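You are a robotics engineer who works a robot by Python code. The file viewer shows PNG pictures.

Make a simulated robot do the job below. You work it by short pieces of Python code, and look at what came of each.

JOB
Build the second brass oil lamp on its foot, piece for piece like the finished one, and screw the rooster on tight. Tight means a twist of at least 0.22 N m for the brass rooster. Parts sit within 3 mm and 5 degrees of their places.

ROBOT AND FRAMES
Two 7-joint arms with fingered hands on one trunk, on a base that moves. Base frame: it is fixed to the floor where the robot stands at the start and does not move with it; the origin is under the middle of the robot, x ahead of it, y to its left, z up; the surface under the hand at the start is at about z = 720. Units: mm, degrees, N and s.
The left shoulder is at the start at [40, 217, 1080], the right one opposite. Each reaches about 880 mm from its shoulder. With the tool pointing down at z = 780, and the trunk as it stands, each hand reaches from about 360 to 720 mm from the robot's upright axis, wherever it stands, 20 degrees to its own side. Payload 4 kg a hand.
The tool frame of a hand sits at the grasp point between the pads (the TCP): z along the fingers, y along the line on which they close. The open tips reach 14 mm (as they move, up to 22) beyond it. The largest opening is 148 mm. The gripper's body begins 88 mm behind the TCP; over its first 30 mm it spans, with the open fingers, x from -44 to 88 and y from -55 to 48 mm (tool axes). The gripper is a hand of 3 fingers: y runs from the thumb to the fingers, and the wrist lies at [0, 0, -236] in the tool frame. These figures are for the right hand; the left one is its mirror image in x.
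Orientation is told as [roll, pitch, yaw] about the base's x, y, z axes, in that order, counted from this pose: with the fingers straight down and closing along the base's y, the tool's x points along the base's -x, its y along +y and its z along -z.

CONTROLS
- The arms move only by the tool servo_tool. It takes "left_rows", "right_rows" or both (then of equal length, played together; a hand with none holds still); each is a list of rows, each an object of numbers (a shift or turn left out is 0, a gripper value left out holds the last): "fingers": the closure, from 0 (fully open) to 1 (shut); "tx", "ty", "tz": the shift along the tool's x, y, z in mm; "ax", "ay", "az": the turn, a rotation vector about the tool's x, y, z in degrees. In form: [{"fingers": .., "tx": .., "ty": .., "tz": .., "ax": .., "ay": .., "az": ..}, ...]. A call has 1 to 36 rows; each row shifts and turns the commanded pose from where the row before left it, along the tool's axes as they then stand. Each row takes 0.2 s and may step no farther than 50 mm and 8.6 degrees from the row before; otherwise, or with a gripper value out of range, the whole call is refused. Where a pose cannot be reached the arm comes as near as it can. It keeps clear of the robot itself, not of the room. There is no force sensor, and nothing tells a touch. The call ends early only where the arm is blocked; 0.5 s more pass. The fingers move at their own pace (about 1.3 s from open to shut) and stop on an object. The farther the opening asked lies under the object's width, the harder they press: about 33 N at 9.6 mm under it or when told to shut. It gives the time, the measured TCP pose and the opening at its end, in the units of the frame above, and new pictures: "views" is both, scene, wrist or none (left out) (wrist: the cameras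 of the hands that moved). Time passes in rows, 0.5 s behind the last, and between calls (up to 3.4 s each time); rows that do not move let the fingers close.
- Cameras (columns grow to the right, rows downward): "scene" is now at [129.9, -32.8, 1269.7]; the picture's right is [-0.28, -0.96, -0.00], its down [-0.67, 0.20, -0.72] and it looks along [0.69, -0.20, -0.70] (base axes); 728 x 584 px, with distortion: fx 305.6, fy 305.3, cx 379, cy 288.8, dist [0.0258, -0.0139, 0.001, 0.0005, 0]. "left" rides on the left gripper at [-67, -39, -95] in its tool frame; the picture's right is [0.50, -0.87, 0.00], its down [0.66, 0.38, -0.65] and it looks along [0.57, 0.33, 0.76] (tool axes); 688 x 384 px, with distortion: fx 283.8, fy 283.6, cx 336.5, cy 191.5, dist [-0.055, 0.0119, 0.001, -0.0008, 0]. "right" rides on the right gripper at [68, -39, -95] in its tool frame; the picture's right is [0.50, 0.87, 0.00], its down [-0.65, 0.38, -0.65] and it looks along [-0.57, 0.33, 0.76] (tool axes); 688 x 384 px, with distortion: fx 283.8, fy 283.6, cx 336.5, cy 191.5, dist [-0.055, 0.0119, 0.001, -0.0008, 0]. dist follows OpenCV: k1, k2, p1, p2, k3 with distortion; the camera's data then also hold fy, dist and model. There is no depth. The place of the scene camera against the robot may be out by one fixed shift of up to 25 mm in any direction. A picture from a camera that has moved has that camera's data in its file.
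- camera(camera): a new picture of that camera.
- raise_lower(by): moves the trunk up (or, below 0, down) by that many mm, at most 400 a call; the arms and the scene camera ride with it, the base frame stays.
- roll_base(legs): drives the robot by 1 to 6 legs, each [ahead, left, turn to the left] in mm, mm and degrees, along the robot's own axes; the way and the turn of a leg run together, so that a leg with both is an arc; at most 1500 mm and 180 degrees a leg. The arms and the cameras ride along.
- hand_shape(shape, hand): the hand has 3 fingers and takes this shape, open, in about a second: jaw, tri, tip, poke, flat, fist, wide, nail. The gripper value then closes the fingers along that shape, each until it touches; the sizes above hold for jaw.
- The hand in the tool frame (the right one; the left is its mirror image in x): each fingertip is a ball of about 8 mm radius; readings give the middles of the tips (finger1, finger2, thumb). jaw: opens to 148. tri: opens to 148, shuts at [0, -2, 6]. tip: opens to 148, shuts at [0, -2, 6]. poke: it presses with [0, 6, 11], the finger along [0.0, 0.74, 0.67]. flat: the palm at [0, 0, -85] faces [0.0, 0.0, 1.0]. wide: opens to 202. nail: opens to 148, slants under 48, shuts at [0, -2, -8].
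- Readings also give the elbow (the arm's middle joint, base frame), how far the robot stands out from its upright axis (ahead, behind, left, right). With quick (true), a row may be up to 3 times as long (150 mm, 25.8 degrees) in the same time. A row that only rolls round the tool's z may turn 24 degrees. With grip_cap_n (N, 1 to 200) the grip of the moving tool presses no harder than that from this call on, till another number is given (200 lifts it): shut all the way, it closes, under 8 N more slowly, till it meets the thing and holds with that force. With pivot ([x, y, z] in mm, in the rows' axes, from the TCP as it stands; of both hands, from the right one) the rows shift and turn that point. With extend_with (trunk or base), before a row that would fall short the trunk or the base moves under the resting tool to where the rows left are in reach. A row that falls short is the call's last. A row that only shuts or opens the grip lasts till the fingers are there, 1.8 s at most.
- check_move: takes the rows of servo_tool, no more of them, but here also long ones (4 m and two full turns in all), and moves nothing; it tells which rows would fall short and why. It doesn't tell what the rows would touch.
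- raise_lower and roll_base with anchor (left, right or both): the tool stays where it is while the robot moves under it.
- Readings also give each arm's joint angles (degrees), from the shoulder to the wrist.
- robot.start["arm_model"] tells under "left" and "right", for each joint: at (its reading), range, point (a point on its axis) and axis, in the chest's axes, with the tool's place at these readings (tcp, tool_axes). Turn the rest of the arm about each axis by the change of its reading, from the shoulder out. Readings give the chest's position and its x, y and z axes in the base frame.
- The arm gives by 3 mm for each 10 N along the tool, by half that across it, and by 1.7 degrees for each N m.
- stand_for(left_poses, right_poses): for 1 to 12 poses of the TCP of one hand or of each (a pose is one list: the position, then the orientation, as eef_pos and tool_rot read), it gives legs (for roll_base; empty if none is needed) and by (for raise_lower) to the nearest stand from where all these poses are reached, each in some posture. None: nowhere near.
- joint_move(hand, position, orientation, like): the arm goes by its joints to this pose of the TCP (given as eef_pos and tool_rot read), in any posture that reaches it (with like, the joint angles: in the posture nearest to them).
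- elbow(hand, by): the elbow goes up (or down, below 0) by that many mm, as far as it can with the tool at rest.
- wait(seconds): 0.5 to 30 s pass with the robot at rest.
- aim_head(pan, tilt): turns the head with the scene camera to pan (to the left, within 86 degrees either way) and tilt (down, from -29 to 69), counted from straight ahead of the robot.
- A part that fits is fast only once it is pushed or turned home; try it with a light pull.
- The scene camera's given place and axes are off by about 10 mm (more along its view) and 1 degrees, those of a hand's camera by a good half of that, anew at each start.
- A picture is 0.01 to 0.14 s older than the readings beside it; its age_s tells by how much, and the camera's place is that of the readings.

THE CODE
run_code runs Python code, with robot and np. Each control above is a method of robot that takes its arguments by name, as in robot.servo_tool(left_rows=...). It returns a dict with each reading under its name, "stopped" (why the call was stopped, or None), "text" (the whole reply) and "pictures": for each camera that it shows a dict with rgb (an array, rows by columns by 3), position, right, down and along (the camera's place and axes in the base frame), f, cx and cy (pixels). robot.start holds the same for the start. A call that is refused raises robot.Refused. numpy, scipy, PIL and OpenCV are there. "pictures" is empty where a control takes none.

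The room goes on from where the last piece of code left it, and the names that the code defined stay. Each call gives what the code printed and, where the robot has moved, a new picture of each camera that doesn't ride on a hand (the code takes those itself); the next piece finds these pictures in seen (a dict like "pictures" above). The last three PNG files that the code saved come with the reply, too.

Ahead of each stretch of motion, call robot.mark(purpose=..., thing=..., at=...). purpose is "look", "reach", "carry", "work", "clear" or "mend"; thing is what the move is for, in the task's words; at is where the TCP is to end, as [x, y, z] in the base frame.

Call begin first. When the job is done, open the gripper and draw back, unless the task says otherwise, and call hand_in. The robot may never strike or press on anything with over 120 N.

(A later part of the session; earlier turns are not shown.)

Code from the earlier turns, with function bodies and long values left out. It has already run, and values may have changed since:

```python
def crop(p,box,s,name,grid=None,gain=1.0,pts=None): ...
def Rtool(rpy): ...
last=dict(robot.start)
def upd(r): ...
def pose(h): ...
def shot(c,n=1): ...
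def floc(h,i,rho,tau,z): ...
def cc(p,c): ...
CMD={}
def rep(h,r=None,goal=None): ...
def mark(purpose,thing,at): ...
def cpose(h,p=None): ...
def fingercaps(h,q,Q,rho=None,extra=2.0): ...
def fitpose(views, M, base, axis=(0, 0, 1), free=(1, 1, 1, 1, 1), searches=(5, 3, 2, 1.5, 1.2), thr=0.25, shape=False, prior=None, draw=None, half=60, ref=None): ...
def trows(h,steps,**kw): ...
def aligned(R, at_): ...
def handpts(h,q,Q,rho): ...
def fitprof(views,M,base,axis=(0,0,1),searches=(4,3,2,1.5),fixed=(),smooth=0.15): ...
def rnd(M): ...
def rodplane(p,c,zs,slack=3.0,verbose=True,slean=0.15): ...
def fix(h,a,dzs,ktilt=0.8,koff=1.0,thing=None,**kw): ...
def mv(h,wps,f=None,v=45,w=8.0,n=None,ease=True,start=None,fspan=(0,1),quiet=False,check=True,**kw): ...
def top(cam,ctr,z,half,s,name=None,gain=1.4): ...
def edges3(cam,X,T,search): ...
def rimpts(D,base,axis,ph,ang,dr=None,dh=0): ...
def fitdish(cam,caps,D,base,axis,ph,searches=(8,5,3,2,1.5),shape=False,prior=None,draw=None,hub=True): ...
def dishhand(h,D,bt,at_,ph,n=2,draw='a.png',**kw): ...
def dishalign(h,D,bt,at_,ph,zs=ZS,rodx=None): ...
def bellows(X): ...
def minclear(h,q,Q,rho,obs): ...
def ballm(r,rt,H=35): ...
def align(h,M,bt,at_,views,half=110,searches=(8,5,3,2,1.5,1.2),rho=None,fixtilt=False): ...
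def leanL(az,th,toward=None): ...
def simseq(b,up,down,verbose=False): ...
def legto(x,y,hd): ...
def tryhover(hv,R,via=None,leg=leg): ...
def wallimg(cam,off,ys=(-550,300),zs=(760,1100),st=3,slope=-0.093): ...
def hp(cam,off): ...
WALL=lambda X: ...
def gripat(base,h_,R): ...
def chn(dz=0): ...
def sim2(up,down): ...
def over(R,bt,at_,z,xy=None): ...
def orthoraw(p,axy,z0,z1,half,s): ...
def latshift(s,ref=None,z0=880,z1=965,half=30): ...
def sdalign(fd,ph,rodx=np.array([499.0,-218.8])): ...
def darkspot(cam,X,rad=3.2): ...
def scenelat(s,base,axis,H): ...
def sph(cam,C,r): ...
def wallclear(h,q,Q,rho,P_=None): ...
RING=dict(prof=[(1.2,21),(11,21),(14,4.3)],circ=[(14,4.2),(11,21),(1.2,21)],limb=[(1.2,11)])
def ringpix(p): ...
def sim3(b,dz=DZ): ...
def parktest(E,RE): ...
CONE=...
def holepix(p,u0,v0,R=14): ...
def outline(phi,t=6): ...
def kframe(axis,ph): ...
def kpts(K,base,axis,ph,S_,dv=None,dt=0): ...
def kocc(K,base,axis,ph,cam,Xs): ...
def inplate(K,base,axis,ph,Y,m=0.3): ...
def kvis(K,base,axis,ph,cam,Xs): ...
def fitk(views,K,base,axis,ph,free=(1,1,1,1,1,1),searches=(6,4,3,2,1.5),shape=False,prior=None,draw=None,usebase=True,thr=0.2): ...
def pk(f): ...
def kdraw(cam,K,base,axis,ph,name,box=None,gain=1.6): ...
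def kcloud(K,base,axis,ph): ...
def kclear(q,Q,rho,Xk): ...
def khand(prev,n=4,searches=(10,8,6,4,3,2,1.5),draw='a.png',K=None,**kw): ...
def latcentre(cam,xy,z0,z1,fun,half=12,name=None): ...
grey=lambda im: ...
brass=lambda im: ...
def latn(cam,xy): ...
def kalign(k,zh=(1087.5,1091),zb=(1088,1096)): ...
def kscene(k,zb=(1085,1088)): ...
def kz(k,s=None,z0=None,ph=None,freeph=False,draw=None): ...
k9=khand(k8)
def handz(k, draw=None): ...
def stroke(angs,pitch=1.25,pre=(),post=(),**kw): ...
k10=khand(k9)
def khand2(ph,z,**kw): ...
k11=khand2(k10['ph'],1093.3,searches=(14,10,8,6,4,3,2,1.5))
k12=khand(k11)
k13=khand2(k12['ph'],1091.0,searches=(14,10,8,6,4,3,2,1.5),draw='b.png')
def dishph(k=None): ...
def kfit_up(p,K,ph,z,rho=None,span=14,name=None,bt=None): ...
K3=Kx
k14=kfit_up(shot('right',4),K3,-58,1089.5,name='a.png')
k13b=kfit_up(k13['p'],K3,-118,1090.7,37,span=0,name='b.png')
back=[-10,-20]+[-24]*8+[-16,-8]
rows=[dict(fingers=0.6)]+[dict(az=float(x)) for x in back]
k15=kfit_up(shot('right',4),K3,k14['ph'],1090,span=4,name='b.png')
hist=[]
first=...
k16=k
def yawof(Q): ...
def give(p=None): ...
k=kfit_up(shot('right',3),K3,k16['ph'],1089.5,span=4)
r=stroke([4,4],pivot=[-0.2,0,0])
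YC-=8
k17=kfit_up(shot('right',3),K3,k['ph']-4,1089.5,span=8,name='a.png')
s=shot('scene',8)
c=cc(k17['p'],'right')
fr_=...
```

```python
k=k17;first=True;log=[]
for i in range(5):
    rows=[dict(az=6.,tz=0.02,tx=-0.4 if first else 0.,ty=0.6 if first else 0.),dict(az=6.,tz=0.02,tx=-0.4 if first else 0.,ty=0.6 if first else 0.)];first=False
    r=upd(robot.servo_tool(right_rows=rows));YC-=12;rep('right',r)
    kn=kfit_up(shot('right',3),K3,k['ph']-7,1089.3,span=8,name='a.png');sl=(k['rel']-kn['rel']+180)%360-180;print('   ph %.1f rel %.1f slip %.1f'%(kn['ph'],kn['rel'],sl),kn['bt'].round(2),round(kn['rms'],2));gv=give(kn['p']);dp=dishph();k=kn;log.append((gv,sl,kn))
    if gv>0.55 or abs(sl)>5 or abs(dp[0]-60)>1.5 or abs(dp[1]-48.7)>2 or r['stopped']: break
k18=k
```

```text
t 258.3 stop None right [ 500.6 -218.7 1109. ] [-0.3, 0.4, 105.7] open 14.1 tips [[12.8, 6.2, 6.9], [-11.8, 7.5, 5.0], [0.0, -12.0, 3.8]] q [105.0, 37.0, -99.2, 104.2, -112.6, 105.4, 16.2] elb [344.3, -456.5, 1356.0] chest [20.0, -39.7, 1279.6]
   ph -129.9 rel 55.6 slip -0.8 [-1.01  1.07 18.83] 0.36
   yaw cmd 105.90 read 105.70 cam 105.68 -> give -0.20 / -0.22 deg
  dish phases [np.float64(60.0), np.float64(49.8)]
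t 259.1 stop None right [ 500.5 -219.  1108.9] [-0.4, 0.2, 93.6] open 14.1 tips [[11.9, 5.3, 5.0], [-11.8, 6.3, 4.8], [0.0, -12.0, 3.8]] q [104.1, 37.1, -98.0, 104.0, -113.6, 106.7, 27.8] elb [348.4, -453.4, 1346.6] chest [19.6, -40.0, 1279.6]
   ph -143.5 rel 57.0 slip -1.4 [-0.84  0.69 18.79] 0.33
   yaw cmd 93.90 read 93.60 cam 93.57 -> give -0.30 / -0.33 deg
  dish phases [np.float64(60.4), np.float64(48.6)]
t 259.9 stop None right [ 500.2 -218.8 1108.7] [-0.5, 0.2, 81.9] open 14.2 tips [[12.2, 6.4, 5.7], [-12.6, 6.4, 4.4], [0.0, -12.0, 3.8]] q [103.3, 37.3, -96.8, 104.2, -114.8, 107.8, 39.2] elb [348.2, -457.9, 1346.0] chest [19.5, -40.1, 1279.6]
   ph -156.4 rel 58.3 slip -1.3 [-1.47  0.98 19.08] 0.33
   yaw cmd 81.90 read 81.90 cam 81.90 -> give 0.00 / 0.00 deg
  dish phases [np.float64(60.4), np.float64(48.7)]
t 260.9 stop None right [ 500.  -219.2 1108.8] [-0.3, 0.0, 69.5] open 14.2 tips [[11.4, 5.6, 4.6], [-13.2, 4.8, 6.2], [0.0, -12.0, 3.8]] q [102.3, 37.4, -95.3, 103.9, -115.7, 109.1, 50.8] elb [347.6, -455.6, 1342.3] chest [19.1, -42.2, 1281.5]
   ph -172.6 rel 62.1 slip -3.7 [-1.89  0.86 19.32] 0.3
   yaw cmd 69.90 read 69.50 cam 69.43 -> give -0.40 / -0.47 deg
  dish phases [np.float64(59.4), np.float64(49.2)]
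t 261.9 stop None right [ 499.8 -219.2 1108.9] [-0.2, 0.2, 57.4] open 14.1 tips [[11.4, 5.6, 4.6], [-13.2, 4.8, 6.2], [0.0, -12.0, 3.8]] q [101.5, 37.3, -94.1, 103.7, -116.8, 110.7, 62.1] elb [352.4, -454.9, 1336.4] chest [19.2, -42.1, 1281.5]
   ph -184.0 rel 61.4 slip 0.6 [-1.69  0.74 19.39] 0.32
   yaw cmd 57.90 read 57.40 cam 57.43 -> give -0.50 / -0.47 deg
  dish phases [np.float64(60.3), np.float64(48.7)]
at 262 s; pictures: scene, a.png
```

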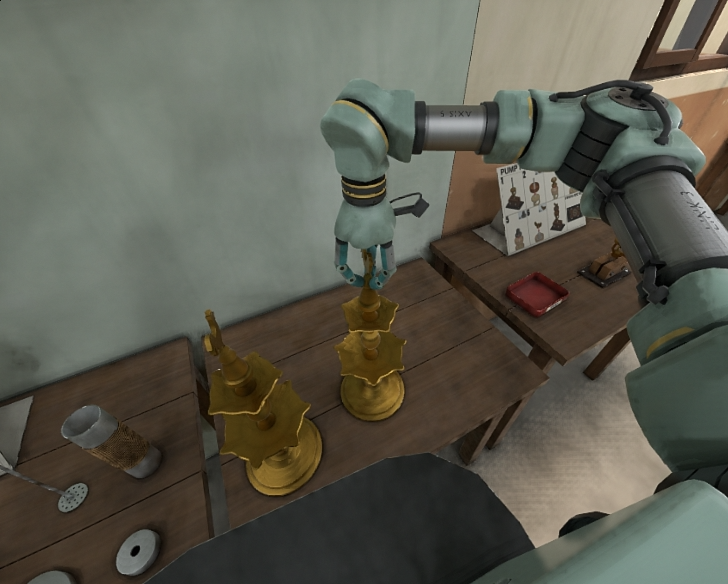

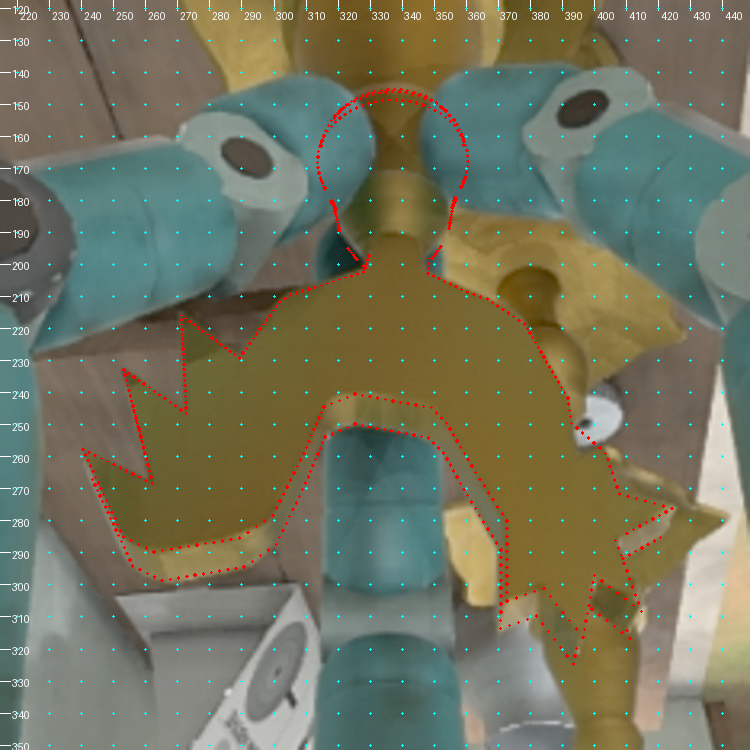

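```python
k=k18
for i in range(3):
    r=stroke([12,16,8],pivot=[-0.4,0.3,0]);YC-=36
    kn=kfit_up(shot('right',3),K3,k['ph']-24,1089.0,span=16,name='a.png');sl=(k['rel']-kn['rel']+180)%360-180;print('   ph %.1f rel %.1f slip %.1f'%(kn['ph'],kn['rel'],sl),kn['bt'].round(2),round(kn['rms'],2));gv=give(kn['p']);dp=dishph();k=kn;log.append((gv,sl,kn))
    if gv>0.55 or abs(sl)>5 or abs(dp[0]-60)>1.5 or abs(dp[1]-48.7)>2 or r['stopped']: break
k19=k
```

```text
t 263.0 stop None right [ 498.4 -220.5 1109.4] [0.0, 0.0, 21.9] open 13.9 tips [[11.4, 5.6, 4.6], [-13.6, 5.9, 6.4], [0.0, -12.0, 3.8]] q [98.4, 37.5, -89.6, 103.8, -120.6, 114.7, 96.0] elb [350.6, -456.2, 1323.7] chest [18.6, -42.4, 1281.5]
  turn left [100.0, -270.0]
   ph -217.9 rel 59.7 slip 1.7 [-1.61  0.56 19.53] 0.28
   yaw cmd 21.90 read 21.90 cam 21.80 -> give 0.00 / -0.10 deg
  dish phases [np.float64(59.5), np.float64(49.1)]
t 264.0 stop None right [ 498.  -219.9 1108.6] [0.0, 0.0, -14.6] open 13.9 tips [[11.4, 5.6, 4.6], [-13.6, 5.9, 6.4], [0.0, -12.0, 3.8]] q [95.1, 37.5, -84.8, 104.1, -125.2, 119.7, 130.3] elb [354.8, -458.8, 1311.5] chest [19.1, -42.2, 1281.5]
  turn left [70.0, -310.0]
   ph -253.1 rel 58.6 slip 1.1 [-1.88  0.53 19.63] 0.27
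   yaw cmd -14.10 read -14.60 cam -14.52 -> give -0.50 / -0.42 deg
  dish phases [np.float64(59.6), np.float64(49.2)]
t 265.1 stop None right [ 499.  -219.8 1108.6] [0.2, -0.4, -50.5] open 14.0 tips [[11.5, 6.4, 4.9], [-13.6, 5.9, 6.4], [0.0, -12.0, 3.8]] q [91.6, 36.9, -79.8, 104.2, -130.7, 125.3, 163.6] elb [358.4, -455.2, 1293.0] chest [17.3, -41.3, 1281.3]
  turn left [30.0, -340.0]
   ph -287.6 rel 57.0 slip 1.6 [-2.    0.44 19.71] 0.27
   yaw cmd -50.10 read -50.50 cam -50.55 -> give -0.40 / -0.45 deg
  dish phases [np.float64(60.1), np.float64(49.1)]
at 265 s; pictures: scene, a.png
```

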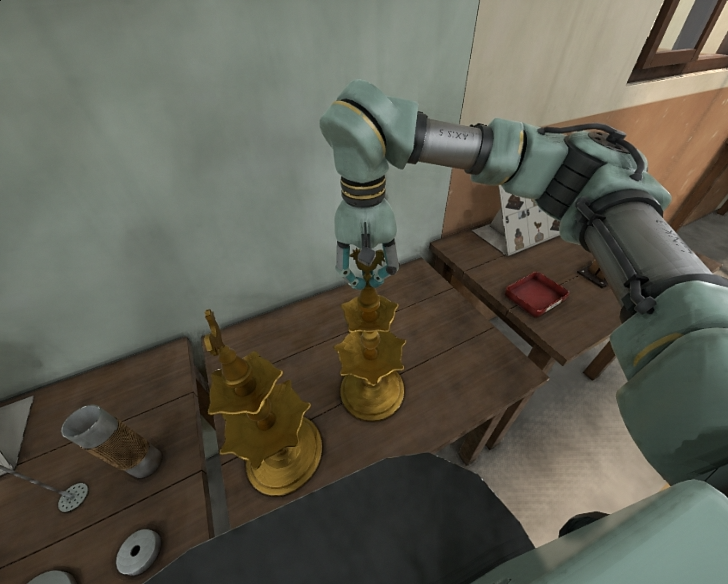

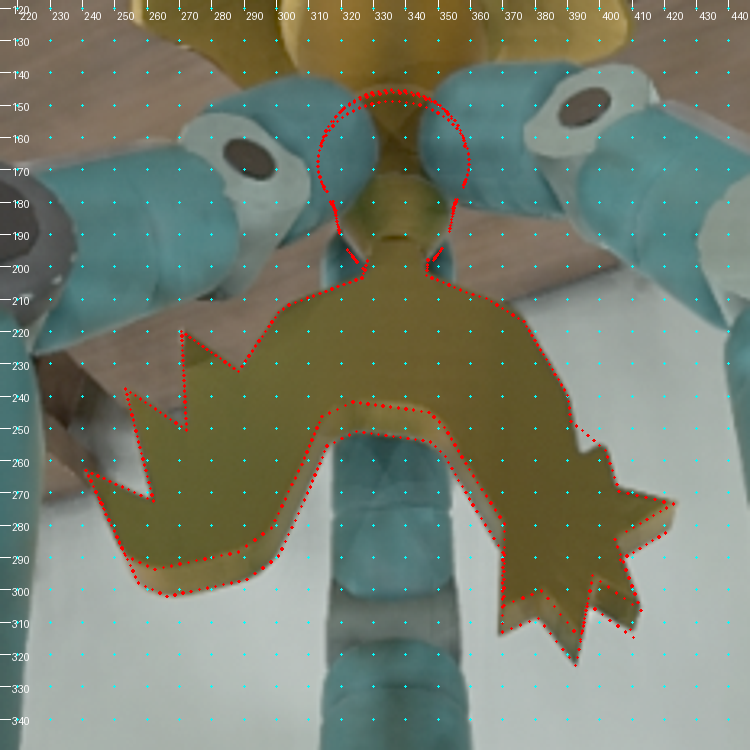

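```python
import inspect
s=shot('scene',6);p=shot('right',4)
crop(s,(0,0,728,584),1.6,'a.png');crop(p,(0,0,688,384),2,'b.png')
print(K3.keys()); 
for k,v in K3.items():
    print(k, np.round(v,1).tolist() if isinstance(v,np.ndarray) else v)
```

```text
0, 0, 0, 0, 0, 0, 0, 0, 0, 0, 0, 0, 0, 0, 0, 0, 0, 0, 0, 0, 0, 0, 0, 0, 0, 0, 0, 0, 0, 0, 0, 0, 0, 0, 0, 0, 0, 0, 0, 0, 0, 0, 0, 0, 0, 0, 0, 0, 0, 0, 0, 0, 0, 0, 0, 0, 0, 0, 0, 0, 0, 0, 0, 0, 0, 0, 0, 0, 0, 0, 0, 0, 0, 0, 0, 0, 0, 0, 0, 0, 0, 0, 0, 0, 0, 0, 0, 0, 0, 0, 0, 0, 0, 0, 0, 0, 0, 0, 0, 0, 0, 0, 0, 0, 0, 0, 0, 0, 0, 0, 0, 0, 0, 0, 0, 0, 0, 0, 0, 0, 0, 0, 0, 0, 0, 0, 0, 0, 0, 0, 0, 0, 0, 0, 0, 0, 0, 0, 0, 0, 0, 0, 0, 0, 0, 0, 0, 0, 0, 0, 0, 0, 0, 0, 0, 0, 0, 0, 0, 0, 0, 0, 0], [0, 0, 0, 0, 0, 0, 0, 0, 0, 0, 0, 0, 0, 0, 0, 0, 0, 0, 0, 0, 0, 0, 0, 0, 0, 0, 0, 0, 0, 0, 0, 0, 0, 0, 0, 0, 0, 0, 0, 0, 0, 0, 0, 0, 0, 0, 0, 0, 0, 0, 0, 0, 0, 0, 0, 0, 0, 0, 0, 0, 0, 0, 0, 0, 0, 0, 0, 0, 0, 0, 0, 0, 0, 0, 0, 0, 0, 0, 0, 0, 0, 0, 0, 0, 0, 0, 0, 0, 0, 0, 0, 0, 0, 0, 0, 0, 0, 0, 0, 0, 0, 0, 0, 0, 0, 0, 0, 0, 0, 0, 0, 0, 0, 0, 0, 0, 0, 0, 0, 0, 0, 0, 0, 0, 0, 0, 0, 0, 0, 0, 0, 0, 0, 0, 0, 0, 0, 0, 0, 0, 0, 0, 0, 0, 0, 0, 0, 0, 0, 0, 0, 0, 0, 0, 0, 0, 0, 0, 0, 0, 0, 0, 0, 0, 0, 0, 0, 0, 0, 0, 0, 0, 0, 0, 0, 0, 0, 0, 0, 0, 0, 0, 0, 0, 0, 0, 0, 0, 0, 0, 0, 0, 0, 0, 0, 0, 0, 0, 0, 0, 0, 0, 0, 0, 0, 0, 0, 0, 0, 0, 0, 0, 0, 0, 0, 0, 0, 0, 0, 0, 0, 0, 0, 0, 0, 0, 0, 0, 0, 0, 0, 0, 0, 0, 0, 0, 0, 0, 0, 0, 0, 0, 0, 0, 0, 0, 0, 0, 0, 0, 0, 0, 0, 0, 0, 0, 0, 0, 0, 0, 0, 0, 0, 0, 0, 0, 0, 0, 0, 0, 0, 0, 0, 0, 0, 0, 0, 0, 0, 0, 0, 0, 0, 0, 0, 0, 0, 0, 0, 0, 0, 0, 0, 0, 0, 0, 0, 0, 0, 0, 0, 0, 0, 0, 0, 0, 0, 0, 0, 0, 0, 0, 0, 0, 0, 0, 0, 0, 0, 0, 0, 0, 0, 0, 0, 0, 0, 0, 0, 0, 0, 0, 0, 0, 0, 0, 0, 0, 0, 0, 0, 0, 0, 0, 0, 0, 0, 0, 0, 0, 0, 0,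 0, 0, 0, 0, 0, 0, 0, 0, 0, 0, 0, 0, 0, 0, 0, 0, 0, 0, 0, 0, 0, 0, 0, 0, 0, 0, 0, 0, 0, 0, 0, 0, 0, 0, 0, 0, 0, 0, 0, 0, 0, 0, 0, 0, 0, 0, 0, 0, 0, 0, 0, 0, 0, 0, 0, 0, 0, 0, 0, 0, 0, 0, 0, 0, 0, 0, 0, 0, 0, 0, 0, 0, 0, 0, 0, 0, 0, 0, 0, 0, 0, 0, 0, 0, 0, 0, 0, 0, 0, 0, 0, 0, 0, 0, 0, 0, 0, 0, 0, 0, 0, 0, 0, 0, 0, 0, 0, 0, 0, 0, 0, 0, 0, 0, 0, 0, 0, 0, 0, 0, 0, 0, 0, 0, 0, 0, 0, 0, 0, 0, 0, 0, 0, 0, 0, 0, 0, 0, 0, 0, 0, 0, 0, 0, 0, 0, 0, 0], [0, 0, 0, 0, 0, 0, 0, 0, 0, 0, 0, 0, 0, 0, 0, 0, 0, 0, 0, 0, 0, 0, 0, 0, 0, 0, 0, 0, 0, 0, 0, 0, 0, 0, 0, 0, 0, 0, 0, 0, 0, 0, 0, 0, 0, 0, 0, 0, 0, 0, 0, 0, 0, 0, 0, 0, 0, 0, 0, 0, 0, 0, 0, 0, 0, 0, 0, 0, 0, 0, 0, 0, 0, 0, 0, 0, 0, 0, 0, 0, 0, 0, 0, 0, 0, 0, 0, 0, 0, 0, 0, 0, 0, 0, 0, 0, 0, 0, 0, 0, 0, 0, 0, 0, 0, 0, 0, 0, 0, 0, 0, 0, 0, 0, 0, 0, 0, 0, 0, 0, 0, 0, 0, 0, 0, 0, 0, 0, 0, 0, 0, 0, 0, 0, 0, 0, 0, 0, 0, 0, 0, 0, 0, 0, 0, 0, 0, 0, 0, 0, 0, 0, 0, 0, 0, 0, 0, 0, 0, 0, 0, 0, 0, 0, 0, 0, 0, 0, 0, 0, 0, 0, 0, 0, 0, 0, 0, 0, 0, 0, 0, 0, 0, 0, 0, 0, 0, 0, 0, 0, 0, 0, 0, 0, 0, 0, 0, 0, 0, 0, 0, 0, 0, 0, 0, 0, 0, 0, 0, 0, 0, 0, 0, 0, 0, 0, 0, 0, 0, 0, 0, 0, 0, 0, 0, 0, 0, 0, 0, 0, 0, 0, 0, 0, 0, 0, 0, 0, 0, 0, 0, 0, 0, 0, 0, 0, 0, 0, 0, 0, 0, 0, 0, 0, 0, 0, 0, 0, 0, 0, 0, 0, 0, 0, 0, 0, 0, 0, 0, 0, 0, 0, 0, 0, 0, 0, 0, 0, 0, 0, 0, 0, 0, 0, 0, 0, 0, 0, 0, 0, 0, 0, 0, 0, 0, 0, 0, 0, 0, 0, 0, 0, 0, 0, 0, 0, 0, 0, 0, 0, 0, 0, 0, 0, 0, 0, 0, 0, 0, 0, 0, 0, 0, 0, 0, 0, 0, 0, 0, 0, 0, 0, 0, 0, 0, 0, 0, 0, 0, 0, 0, 0, 0, 0, 0, 0, 0, 0, 0, 0, 0, 0, 0, 0, 0, 0, 0, 0, 0, 0, 0, 0, 0, 0, 0, 0, 0, 0, 0, 0, 0, 0, 0, 0, 0, 0, 0, 0, 0, 0, 0, 0, 0, 0, 0, 0, 0, 0, 0, 0, 0, 0, 0, 0, 0, 0, 0, 0, 0, 0, 0, 0, 0, 0, 0, 0, 0, 0, 0, 0, 0, 0, 0, 0, 0, 0, 0, 0, 0, 0, 0, 0, 0, 0, 0, 0, 0, 0, 0, 0, 0, 0, 0, 0, 0, 0, 0, 0, 0, 0, 0, 0, 0, 0, 0, 0, 0, 0, 0, 0, 0, 0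, 0, 0, 0, 0, 0, 0, 0, 0, 0, 0, 0, 0, 0, 0, 0, 0, 0, 0, 0, 0, 0, 0, 0, 0, 0, 0, 0, 0, 0, 0, 0, 0, 0, 0, 0, 0, 0, 0, 0, 0, 0, 0, 0, 0, 0, 0, 0, 0], [0, 0, 0, 0, 0, 0, 0, 0, 0, 0, 0, 0, 0, 0, 0, 0, 0, 0, 0, 0, 0, 0, 0, 0, 0, 0, 0, 0, 0, 0, 0, 0, 0, 0, 0, 0, 0, 0, 0, 0, 0, 0, 0, 0, 0, 0, 0, 0, 0, 0, 0, 0, 0, 0, 0, 0, 0, 0, 0, 0, 0, 0, 0, 0, 0, 0, 0, 0, 0, 0, 0, 0, 0, 0, 0, 0, 0, 0, 0, 0, 0, 0, 0, 0, 0, 0, 0, 0, 0, 0, 0, 0, 0, 0, 0, 0, 0, 0, 0, 0, 0, 0, 0, 0, 0, 0, 0, 0, 0, 0, 0, 0, 0, 0, 0, 0, 0, 0, 0, 0, 0, 0, 0, 0, 0, 0, 0, 0, 0, 0, 0, 0, 0, 0, 0, 0, 0, 0, 0, 0, 0, 0, 0, 0, 0, 0, 0, 0, 0, 0, 0, 0, 0, 0, 0, 0, 0, 0, 0, 0, 0, 0, 0, 0, 0, 0, 0, 0, 0, 0, 0, 0, 0, 0, 0, 0, 0, 0, 0, 0, 0, 0, 0, 0, 0, 0, 0, 0, 0, 0, 0, 0, 0, 0, 0, 0, 0, 0, 0, 0, 0, 0, 0, 0, 0, 0, 0, 0, 0, 0, 0, 0, 0, 0, 0, 0, 0, 0, 0, 0, 0, 0, 0, 0, 0, 0, 0, 0, 0, 0, 0, 0, 0, 0, 0, 0, 0, 0, 0, 0, 0, 0, 0, 0, 0, 0, 0, 0, 0, 0, 0, 0, 0, 0, 0, 0, 0, 0, 0, 0, 0, 0, 0, 0, 0, 0, 0, 0, 0, 0, 0, 0, 0, 0, 0, 0, 0, 0, 0, 0, 0, 0, 0, 0, 0, 0, 0, 0, 0, 0, 0, 0, 0, 0, 0, 0, 0, 0, 0, 0, 0, 0, 0, 0, 0, 0, 0, 0, 0, 0, 0, 0, 0, 0, 0, 0, 0, 0, 0, 0, 0, 0, 0, 0, 0, 0, 0, 0, 0, 0, 0, 0, 0, 0, 0, 0, 0, 0, 0, 0, 0, 0, 0, 0, 0, 0, 0, 0, 0, 0, 0, 0, 0, 0, 0, 0, 0, 0, 0, 0, 0, 0, 0, 0, 0, 0, 0, 0, 0, 0, 0, 0, 0, 0, 0, 0, 0, 0, 0, 0, 0, 0, 0, 0, 0, 0, 0, 0, 0, 0, 0, 0, 0, 0, 0, 0, 0, 0, 0, 0, 0, 0, 0, 0, 0, 0, 0, 0, 0, 0, 0, 0, 0, 0, 0, 0, 0, 0, 0, 0, 0, 0, 0, 0, 0, 0, 0, 0, 0, 0, 0, 0, 0, 0, 0, 0, 0, 0, 0, 0, 0, 0, 0, 0, 0, 0, 0, 0, 0, 0, 0, 0, 0, 0, 0, 0, 0, 0, 0, 0, 0, 0, 0, 0, 0, 0, 0, 0, 0, 0, 0, 0, 0, 0, 0, 0, 0, 0, 0, 0, 0, 0, 0, 0, 0, 0, 0, 0, 0, 0, 0, 0, 0, 0, 0, 0, 0, 0, 0, 0], [0, 0, 0, 0, 0, 0, 0, 0, 0, 0, 0, 0, 0, 0, 0, 0, 0, 0, 0, 0, 0, 0, 0, 0, 0, 0, 0, 0, 0, 0, 0, 0, 0, 0, 0, 0, 0, 0, 0, 0, 0, 0, 0, 0, 0, 0, 0, 0, 0, 0, 0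, 0, 0, 0, 0, 0, 0, 0, 0, 0, 0, 0, 0, 0, 0, 0, 0, 0, 0, 0, 0, 0, 0, 0, 0, 0, 0, 0, 0, 0, 0, 0, 0, 0, 0, 0, 0, 0, 0, 0, 0, 0, 0, 0, 0, 0, 0, 0, 0, 0, 0, 0, 0, 0, 0, 0, 0, 0, 0, 0, 0, 0, 0, 0, 0, 0, 0, 0, 0, 0, 0, 0, 0, 0, 0, 0, 0, 0, 0, 0, 0, 0, 0, 0, 0, 0, 0, 0, 0, 0, 0, 0, 0, 0, 0, 0, 0, 0, 0, 0, 0, 0, 0, 0, 0, 0, 0, 0, 0, 0, 0, 0, 0, 0, 0, 0, 0, 0, 0, 0, 0, 0, 0, 0, 0, 0, 0, 0, 0, 0, 0, 0, 0, 0, 0, 0, 0, 0, 0, 0, 0, 0, 0, 0, 0, 0, 0, 0, 0, 0, 0, 0, 0, 0, 0, 0, 0, 0, 0, 0, 0, 0, 0, 0, 0, 0, 0, 0, 0, 0, 0, 0, 0, 0, 0, 0, 0, 0, 0, 0, 0, 0, 0, 0, 0, 0, 0, 0, 0, 0, 0, 0, 0, 0, 0, 0, 0, 0, 0, 0, 0, 0, 0, 0, 0, 0, 0, 0, 0, 0, 0, 0, 0, 0, 0, 0, 0, 0, 0, 0, 0, 0, 0, 0, 0, 0, 0, 0, 0, 0, 0, 0, 0, 0, 0, 0, 0, 0, 0, 0, 0, 0, 0, 0, 0, 0, 0, 0, 0, 0, 0, 0, 0, 0, 0, 0, 0, 0, 0, 0, 0, 0, 0, 0, 0, 0, 0, 0, 0, 0, 0, 0, 0, 0, 0, 0, 0, 0, 0, 0, 0, 0, 0, 0, 0, 0, 0, 0, 0, 0, 0, 0, 0, 0, 0, 0, 0, 0, 0, 0, 0, 0, 0, 0, 0, 0, 0, 0, 0, 0, 0, 0, 0, 0, 0, 0, 0, 0, 0, 0, 0, 0, 0, 0, 0, 0, 0, 0, 0, 0, 0, 0, 0, 0, 0, 0, 0, 0, 0, 0, 0, 0, 0, 0, 0, 0, 0, 0, 0, 0, 0, 0, 0, 0, 0, 0, 0, 0, 0, 0, 0, 0, 0, 0, 0, 0, 0, 0, 0, 0, 0, 0, 0, 0, 0, 0, 0, 0, 0, 0, 0, 0, 0, 0, 0, 0, 0, 0, 0, 0, 0, 0, 0, 0, 0, 0, 0, 0, 0, 0, 0, 0, 0, 0, 0, 0, 0, 0, 0, 0, 0, 0, 0, 0, 0, 0, 0, 0, 0, 0, 0, 0, 0, 0, 0, 0, 0, 0, 0, 0, 0, 0, 0, 0, 0, 0, 0, 0, 0, 0, 0, 0, 0, 0, 0, 0, 0, 0, 0, 0], [0, 0, 0, 0, 0, 0, 0, 0, 0, 0, 0, 0, 0, 0, 0, 0, 0, 0, 0, 0, 0, 0, 0, 0, 0, 0, 0, 0, 0, 0, 0, 0, 0, 0, 0, 0, 0, 0, 0, 0, 0, 0, 0, 0, 0, 0, 0, 0, 0, 0, 0, 0, 0, 0, 0, 0, 0, 0, 0, 0, 0, 0, 0, 0, 0, 0, 0, 0, 0, 0, 0, 0, 0, 0, 0, 0, 0, 0, 0, 0, 0, 0, 0, 0, 0, 0, 0, 0, 0, 0, 0, 0, 0, 0, 0, 0, 0, 0, 0, 0, 0, 0, 0, 0, 0, 0, 0, 0, 0, 0, 0, 0, 0, 0, 0, 0, 0, 0, 0, 0, 0, 0, 0, 0, 0, 0, 0, 0, 0, 0, 0, 0, 0, 0, 0, 0, 0, 0, 0, 0, 0, 0, 0, 0, 0, 0, 0, 0, 0, 0,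 0, 0, 0, 0, 0, 0, 0, 0, 0, 0, 0, 0, 0, 0, 0, 0, 0, 0, 0, 0, 0, 0, 0, 0, 0, 0, 0, 0, 0, 0, 0, 0, 0, 0, 0, 0, 0, 0, 0, 0, 0, 0, 0, 0, 0, 0, 0, 0, 0, 0, 0, 0, 0, 0, 0, 0, 0, 0, 0, 0, 0, 0, 0, 0, 0, 0, 0, 0, 0, 0, 0, 0, 0, 0, 0, 0, 0, 0, 0, 0, 0, 0, 0, 0, 0, 0, 0, 0, 0, 0, 0, 0, 0, 0, 0, 0, 0, 0, 0, 0, 0, 0, 0, 0, 0, 0, 0, 0, 0, 0, 0, 0, 0, 0, 0, 0, 0, 0, 0, 0, 0, 0, 0, 0, 0, 0, 0, 0, 0, 0, 0, 0, 0, 0, 0, 0, 0, 0, 0, 0, 0, 0, 0, 0, 0, 0, 0, 0, 0, 0, 0, 0, 0, 0, 0, 0, 0, 0, 0, 0, 0, 0, 0, 0, 0, 0, 0, 0, 0, 0, 0, 0, 0, 0, 0, 0, 0, 0, 0, 0, 0, 0, 0, 0, 0, 0, 0, 0, 0, 0, 0, 0, 0, 0, 0, 0, 0, 0, 0, 0, 0, 0, 0, 0, 0, 0, 0, 0, 0, 0, 0, 0, 0, 0, 0, 0, 0, 0, 0, 0, 0, 0, 0, 0, 0, 0, 0, 0, 0, 0, 0, 0, 0, 0, 0, 0, 0, 0, 0, 0, 0, 0, 0, 0, 0, 0, 0, 0, 0, 0, 0, 0, 0, 0, 0, 0, 0, 0, 0, 0, 0, 0, 0, 0, 0, 0, 0, 0, 0, 0, 0, 0, 0, 0, 0, 0, 0, 0, 0, 0, 0, 0, 0, 0, 0, 0, 0, 0, 0, 0, 0, 0, 0, 0, 0, 0, 0, 0, 0, 0, 0, 0, 0, 0, 0, 0, 0, 0, 0, 0, 0, 0, 0, 0, 0, 0, 0, 0, 0, 0, 0, 0, 0, 0, 0, 0, 0, 0, 0, 0, 0, 0, 0, 0, 0, 0, 0, 0, 0, 0, 0, 0, 0, 0, 0, 0, 0, 0, 0, 0]]
at 265 s; pictures: a.png, b.png
```

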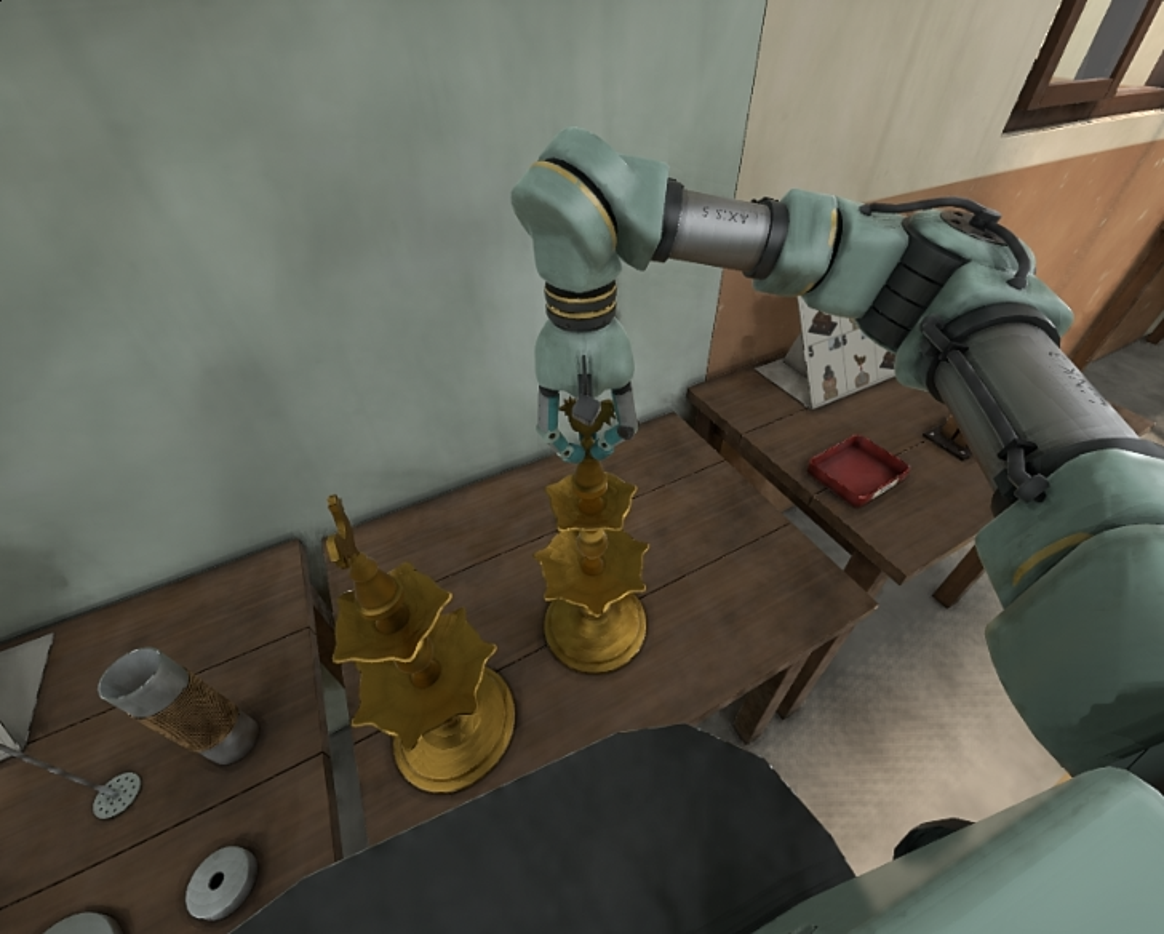

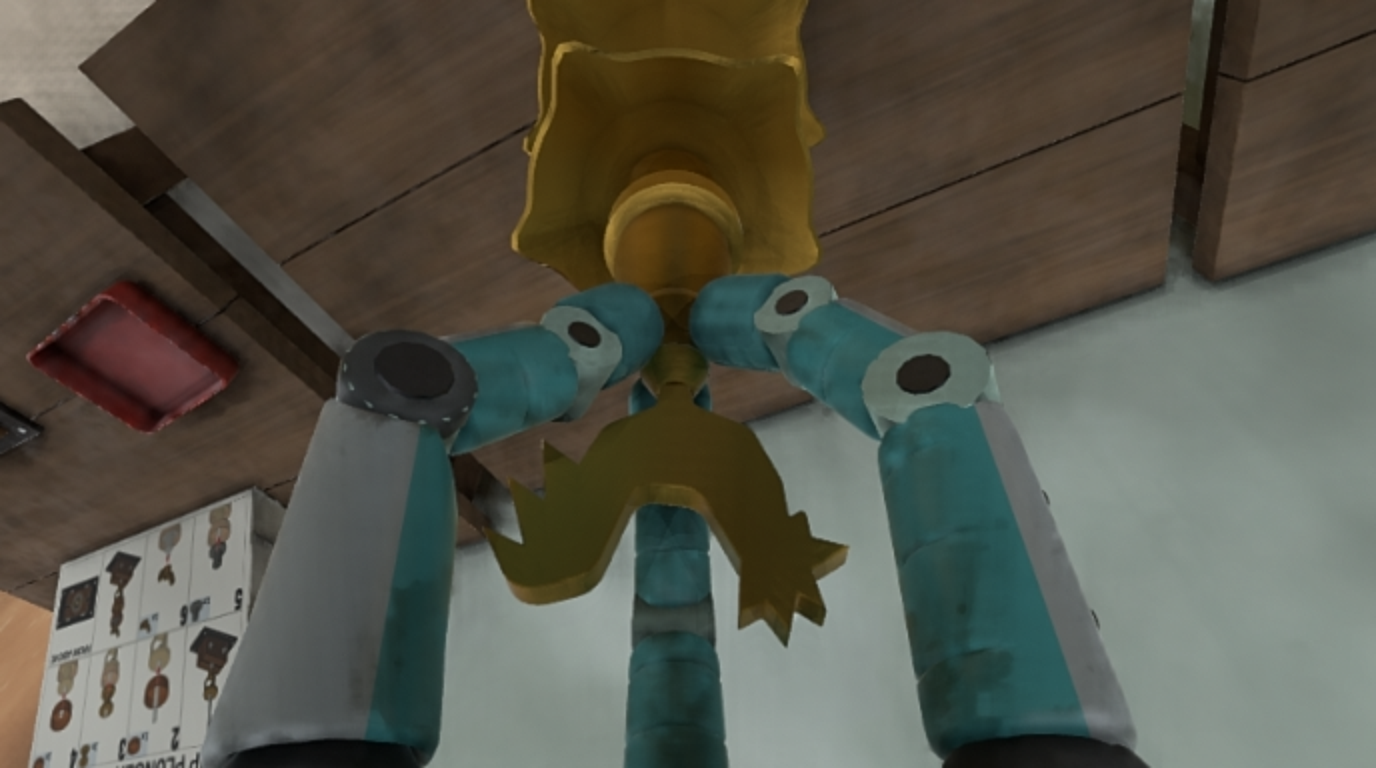

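```python
for k,v in K3.items():
    print(k,type(v).__name__, getattr(v,'shape',None) if not isinstance(v,(int,float)) else v)
for k,v in K3.items():
    if isinstance(v,(np.ndarray,list)) and np.size(v)<120: print(k,np.round(np.array(v,float),1).tolist())
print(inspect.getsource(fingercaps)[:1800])
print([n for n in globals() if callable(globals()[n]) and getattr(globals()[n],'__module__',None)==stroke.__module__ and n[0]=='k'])
```

```text
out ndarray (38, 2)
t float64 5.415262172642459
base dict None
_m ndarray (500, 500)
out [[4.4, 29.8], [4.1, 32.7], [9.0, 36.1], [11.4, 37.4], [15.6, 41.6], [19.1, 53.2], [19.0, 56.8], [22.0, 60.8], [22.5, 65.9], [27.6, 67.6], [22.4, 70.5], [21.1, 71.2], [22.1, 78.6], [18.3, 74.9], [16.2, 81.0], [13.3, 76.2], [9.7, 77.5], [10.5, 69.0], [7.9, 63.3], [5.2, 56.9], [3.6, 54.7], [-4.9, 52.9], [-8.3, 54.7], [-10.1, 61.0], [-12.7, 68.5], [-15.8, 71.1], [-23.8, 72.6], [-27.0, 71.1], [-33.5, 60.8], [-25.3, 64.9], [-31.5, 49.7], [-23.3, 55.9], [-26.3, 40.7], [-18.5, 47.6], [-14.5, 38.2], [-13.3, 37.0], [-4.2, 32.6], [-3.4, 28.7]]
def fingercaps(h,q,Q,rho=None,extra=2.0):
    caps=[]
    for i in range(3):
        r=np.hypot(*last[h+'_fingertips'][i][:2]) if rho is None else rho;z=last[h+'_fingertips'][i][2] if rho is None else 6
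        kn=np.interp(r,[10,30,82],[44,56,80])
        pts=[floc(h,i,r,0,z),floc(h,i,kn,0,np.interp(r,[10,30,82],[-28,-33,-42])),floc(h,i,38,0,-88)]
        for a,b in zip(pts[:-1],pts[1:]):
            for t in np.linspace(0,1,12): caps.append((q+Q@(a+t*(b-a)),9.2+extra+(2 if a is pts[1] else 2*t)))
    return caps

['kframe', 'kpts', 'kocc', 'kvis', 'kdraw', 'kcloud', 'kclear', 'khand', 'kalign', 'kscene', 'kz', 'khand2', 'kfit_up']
at 265 s; pictures: none, as the robot has not moved
```

```python
print({k:(np.round(v,1).tolist() if np.size(v)<80 else np.shape(v)) for k,v in K3['base'].items()})
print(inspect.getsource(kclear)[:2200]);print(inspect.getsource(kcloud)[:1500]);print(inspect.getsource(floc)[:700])
```

```text
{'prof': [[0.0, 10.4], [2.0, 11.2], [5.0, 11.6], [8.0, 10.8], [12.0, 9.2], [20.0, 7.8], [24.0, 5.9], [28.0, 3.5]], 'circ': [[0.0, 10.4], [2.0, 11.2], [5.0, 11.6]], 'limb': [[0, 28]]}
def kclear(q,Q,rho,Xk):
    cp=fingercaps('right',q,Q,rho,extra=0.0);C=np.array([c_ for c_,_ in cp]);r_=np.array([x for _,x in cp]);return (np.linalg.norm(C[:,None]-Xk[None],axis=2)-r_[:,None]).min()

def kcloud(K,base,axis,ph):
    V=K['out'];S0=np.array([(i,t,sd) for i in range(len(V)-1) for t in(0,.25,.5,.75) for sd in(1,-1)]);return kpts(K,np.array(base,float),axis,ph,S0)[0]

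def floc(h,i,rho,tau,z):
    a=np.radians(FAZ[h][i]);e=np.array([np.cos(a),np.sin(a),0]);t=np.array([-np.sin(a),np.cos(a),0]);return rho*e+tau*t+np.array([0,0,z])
at 265 s; pictures: none, as the robot has not moved
```

```python
rowsA=[];rhs=[]
for i in range(1,20):
    k=globals().get('k%d'%i)
    if isinstance(k,dict) and 'pose' in k and 'bt' in k:
        q,Q=k['pose'];print(i,'tcp',q.round(1),'yaw %.1f'%yawof(Q),'base',k['base'].round(1),'bt',k['bt'].round(1),'ph %.1f rel %.1f rms %.2f'%(k['ph'],k['rel'],k['rms']))
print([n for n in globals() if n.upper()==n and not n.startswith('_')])
```

```text
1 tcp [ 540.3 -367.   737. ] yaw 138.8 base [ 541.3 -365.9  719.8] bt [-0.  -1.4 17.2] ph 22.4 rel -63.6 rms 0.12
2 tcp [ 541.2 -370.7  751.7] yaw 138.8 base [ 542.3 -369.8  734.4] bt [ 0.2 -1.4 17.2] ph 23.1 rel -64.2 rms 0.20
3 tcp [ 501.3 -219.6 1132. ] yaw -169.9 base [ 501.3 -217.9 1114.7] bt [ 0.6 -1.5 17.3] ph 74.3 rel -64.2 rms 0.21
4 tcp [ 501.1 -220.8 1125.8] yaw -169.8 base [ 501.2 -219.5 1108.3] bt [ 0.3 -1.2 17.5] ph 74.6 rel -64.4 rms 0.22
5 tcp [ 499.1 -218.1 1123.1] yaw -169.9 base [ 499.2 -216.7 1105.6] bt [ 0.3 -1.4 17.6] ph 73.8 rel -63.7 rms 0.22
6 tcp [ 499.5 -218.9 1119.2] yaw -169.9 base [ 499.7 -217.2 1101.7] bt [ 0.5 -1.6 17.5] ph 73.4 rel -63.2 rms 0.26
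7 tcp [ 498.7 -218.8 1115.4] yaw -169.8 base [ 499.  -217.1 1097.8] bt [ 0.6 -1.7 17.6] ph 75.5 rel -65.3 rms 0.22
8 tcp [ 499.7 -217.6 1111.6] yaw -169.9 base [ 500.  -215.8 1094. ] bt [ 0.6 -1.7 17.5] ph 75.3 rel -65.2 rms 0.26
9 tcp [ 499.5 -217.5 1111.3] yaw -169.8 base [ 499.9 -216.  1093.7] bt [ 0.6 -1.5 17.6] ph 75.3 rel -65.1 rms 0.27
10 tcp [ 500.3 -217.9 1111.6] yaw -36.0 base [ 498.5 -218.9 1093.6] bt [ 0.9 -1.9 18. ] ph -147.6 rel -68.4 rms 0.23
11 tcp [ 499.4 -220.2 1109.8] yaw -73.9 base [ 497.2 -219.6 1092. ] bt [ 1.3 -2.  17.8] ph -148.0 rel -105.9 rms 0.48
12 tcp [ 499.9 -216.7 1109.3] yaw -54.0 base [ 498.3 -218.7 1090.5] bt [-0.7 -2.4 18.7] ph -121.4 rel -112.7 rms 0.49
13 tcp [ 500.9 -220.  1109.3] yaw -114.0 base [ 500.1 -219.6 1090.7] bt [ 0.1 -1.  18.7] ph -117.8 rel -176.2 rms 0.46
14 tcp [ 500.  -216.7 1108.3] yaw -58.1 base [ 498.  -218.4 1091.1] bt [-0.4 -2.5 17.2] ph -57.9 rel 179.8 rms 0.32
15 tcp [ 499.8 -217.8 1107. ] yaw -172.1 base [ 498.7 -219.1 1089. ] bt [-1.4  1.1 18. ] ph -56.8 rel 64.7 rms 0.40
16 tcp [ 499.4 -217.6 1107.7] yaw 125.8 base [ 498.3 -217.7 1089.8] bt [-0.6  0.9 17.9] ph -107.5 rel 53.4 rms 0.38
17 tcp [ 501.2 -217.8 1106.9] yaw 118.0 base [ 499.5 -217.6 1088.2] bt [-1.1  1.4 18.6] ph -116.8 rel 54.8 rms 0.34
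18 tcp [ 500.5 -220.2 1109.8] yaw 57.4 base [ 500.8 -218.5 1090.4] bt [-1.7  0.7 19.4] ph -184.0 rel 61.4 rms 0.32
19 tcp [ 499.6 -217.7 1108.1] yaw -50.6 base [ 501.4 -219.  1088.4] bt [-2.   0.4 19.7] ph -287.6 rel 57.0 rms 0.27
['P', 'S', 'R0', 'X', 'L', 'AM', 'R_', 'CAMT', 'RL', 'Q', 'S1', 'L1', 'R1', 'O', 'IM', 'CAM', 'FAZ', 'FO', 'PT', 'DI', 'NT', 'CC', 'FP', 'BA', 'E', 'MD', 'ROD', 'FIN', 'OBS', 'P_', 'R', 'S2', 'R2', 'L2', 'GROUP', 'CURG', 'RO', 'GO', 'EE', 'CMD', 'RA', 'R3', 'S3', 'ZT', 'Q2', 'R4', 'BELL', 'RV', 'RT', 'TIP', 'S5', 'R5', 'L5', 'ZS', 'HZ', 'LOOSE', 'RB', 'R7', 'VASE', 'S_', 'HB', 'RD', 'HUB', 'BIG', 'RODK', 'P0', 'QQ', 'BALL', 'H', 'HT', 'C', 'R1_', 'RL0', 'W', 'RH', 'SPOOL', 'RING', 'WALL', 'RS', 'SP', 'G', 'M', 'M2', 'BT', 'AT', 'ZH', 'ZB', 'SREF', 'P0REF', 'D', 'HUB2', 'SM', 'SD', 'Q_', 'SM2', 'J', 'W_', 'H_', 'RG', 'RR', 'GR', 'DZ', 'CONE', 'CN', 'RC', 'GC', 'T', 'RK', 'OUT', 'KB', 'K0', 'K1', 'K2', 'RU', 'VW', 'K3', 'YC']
at 265 s; pictures: none, as the robot has not moved
```

```python
print({k:(np.round(v,1).tolist() if np.size(v)<60 else np.shape(v)) for k,v in CONE.items()} if isinstance(CONE,dict) else CONE)
q0=np.array([499,-219,1100.]);Q0=Rtool([0,0,0])
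for zb,rho in((19.7,13.4),(12.5,17),(12.5,37.5)):
    o=[]
    for tail in range(30,151,10):
        relh=tail-180;u=Q0@np.array([np.cos(np.radians(relh)),np.sin(np.radians(relh)),0]);ph=np.degrees(np.arctan2(u[1],u[0]))
        Xk=kcloud(K3,q0+Q0@np.array([0,0,zb]),np.array([0,0,1.]),ph);Xk=Xk[Xk[:,2]>q0[2]-zb+36]
        o.append(round(kclear(q0,Q0,rho,Xk),1))
    print(zb,rho,dict(zip(range(30,151,10),[float(x) for x in o])))
crop(s,(195,300,275,400),9,'a.png',gain=1.4)
```

```text
{'prof': [[0.0, 16.7], [4.0, 16.9], [7.5, 17.0], [11.0, 16.3], [14.0, 15.3], [21.0, 13.1], [27.0, 11.2], [34.5, 9.0]], 'circ': [[34.5, 9.0], [34.6, 4.4], [0.0, 16.7]], 'limb': [[0.0, 34.5]]}
19.7 13.4 {30: -0.9, 40: -1.1, 50: 1.3, 60: 4.9, 70: 6.6, 80: 4.6, 90: 4.7, 100: 4.6, 110: 6.6, 120: 4.9, 130: 1.3, 140: -1.1, 150: -0.9}
12.5 17 {30: 0.4, 40: 0.6, 50: 4.0, 60: 9.1, 70: 6.9, 80: 4.9, 90: 5.0, 100: 4.9, 110: 6.9, 120: 9.1, 130: 4.0, 140: 0.6, 150: 0.4}
12.5 37.5 {30: 8.0, 40: 8.1, 50: 10.7, 60: 14.6, 70: 12.4, 80: 10.7, 90: 10.8, 100: 10.7, 110: 12.4, 120: 14.6, 130: 10.7, 140: 8.1, 150: 8.0}
at 265 s; pictures: a.png
```

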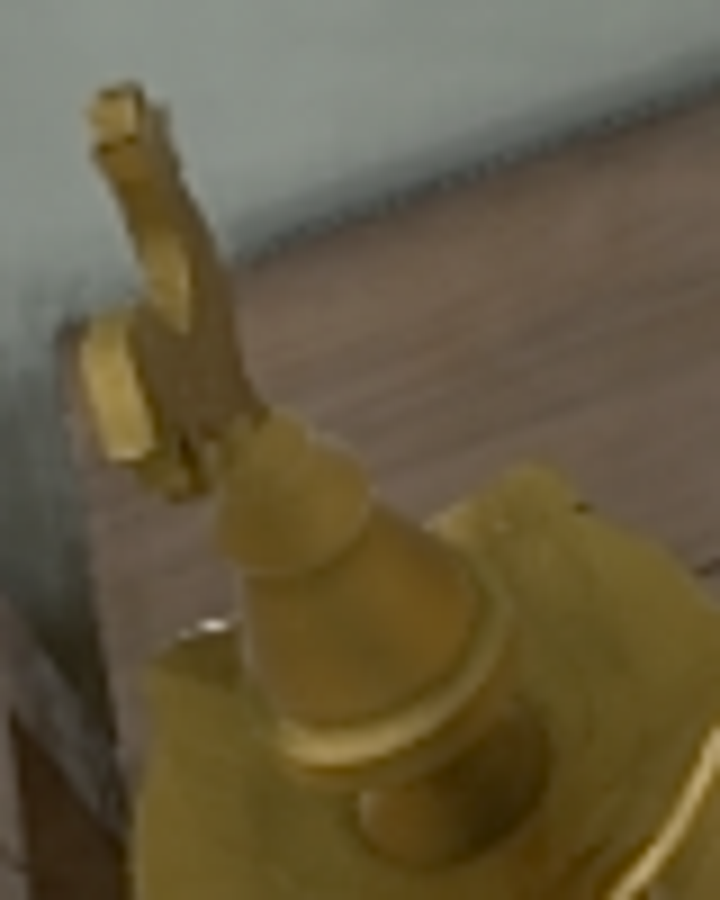

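```python
beta=248.;d=np.array([-1.4,1.5]);a=np.radians(-beta);Rz2=np.array([[np.cos(a),-np.sin(a)],[np.sin(a),np.cos(a)]]);pv=np.linalg.solve(np.eye(2)-Rz2,d);print(pv)
n=11;rows=[dict(fingers=0.6)]+[dict(az=-beta/n,tz=6.8/n) for _ in range(n)]
kw=dict(pivot=[float(pv[0]),float(pv[1]),0.0])
c=robot.check_move(right_rows=rows);print(c['text'][:300])
assert 'every row is in reach' in c['text']
mark('reach','brass rooster: take a new grip on its base to screw on',[499.5,-219,1101.5])
r=upd(robot.servo_tool(right_rows=rows,**kw));rep('right',r);YC+=beta;print(last["right joints allow a turn about the tool's z of"])
p=shot('right',4)
k20=kfit_up(p,K3,k19['ph'],1088.8,name='a.png');print(k20['ph'],k20['rel'],k20['bt'].round(1),k20['rms'],k20['base'].round(1));give(p)
crop(p,(0,0,688,384),2,'b.png');
```

```text
[-1.20588139  0.27784404]
every row is in reach
right fingertips at the last pose, as now bent (base frame): [[510.0, -219.0, 1095.0], [488.0, -227.0, 1094.0], [494.0, -206.0, 1096.0]]
t 269.1 stop None right [ 499.3 -216.6 1099.4] [0.1, 0.0, -161.9] open 59.7 tips [[32.4, 19.4, 5.8], [-33.0, 19.0, 6.0], [0.1, -38.5, 4.9]] q [109.4, 35.9, -107.6, 104.0, -105.8, 96.7, -73.5] elb [346.9, -451.2, 1374.9] chest [19.8, -40.6, 1279.9]
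[280.0, -100.0]
-299.7031650241102 -42.27146604592138 [ 2.3 -2.3  9.4] 0.28365304661085883 [ 500.7 -214.9 1090.6]
   yaw cmd 197.90 read -161.90 cam -161.97 -> give 0.20 / 0.13 deg
at 269 s; pictures: scene, a.png, b.png
```

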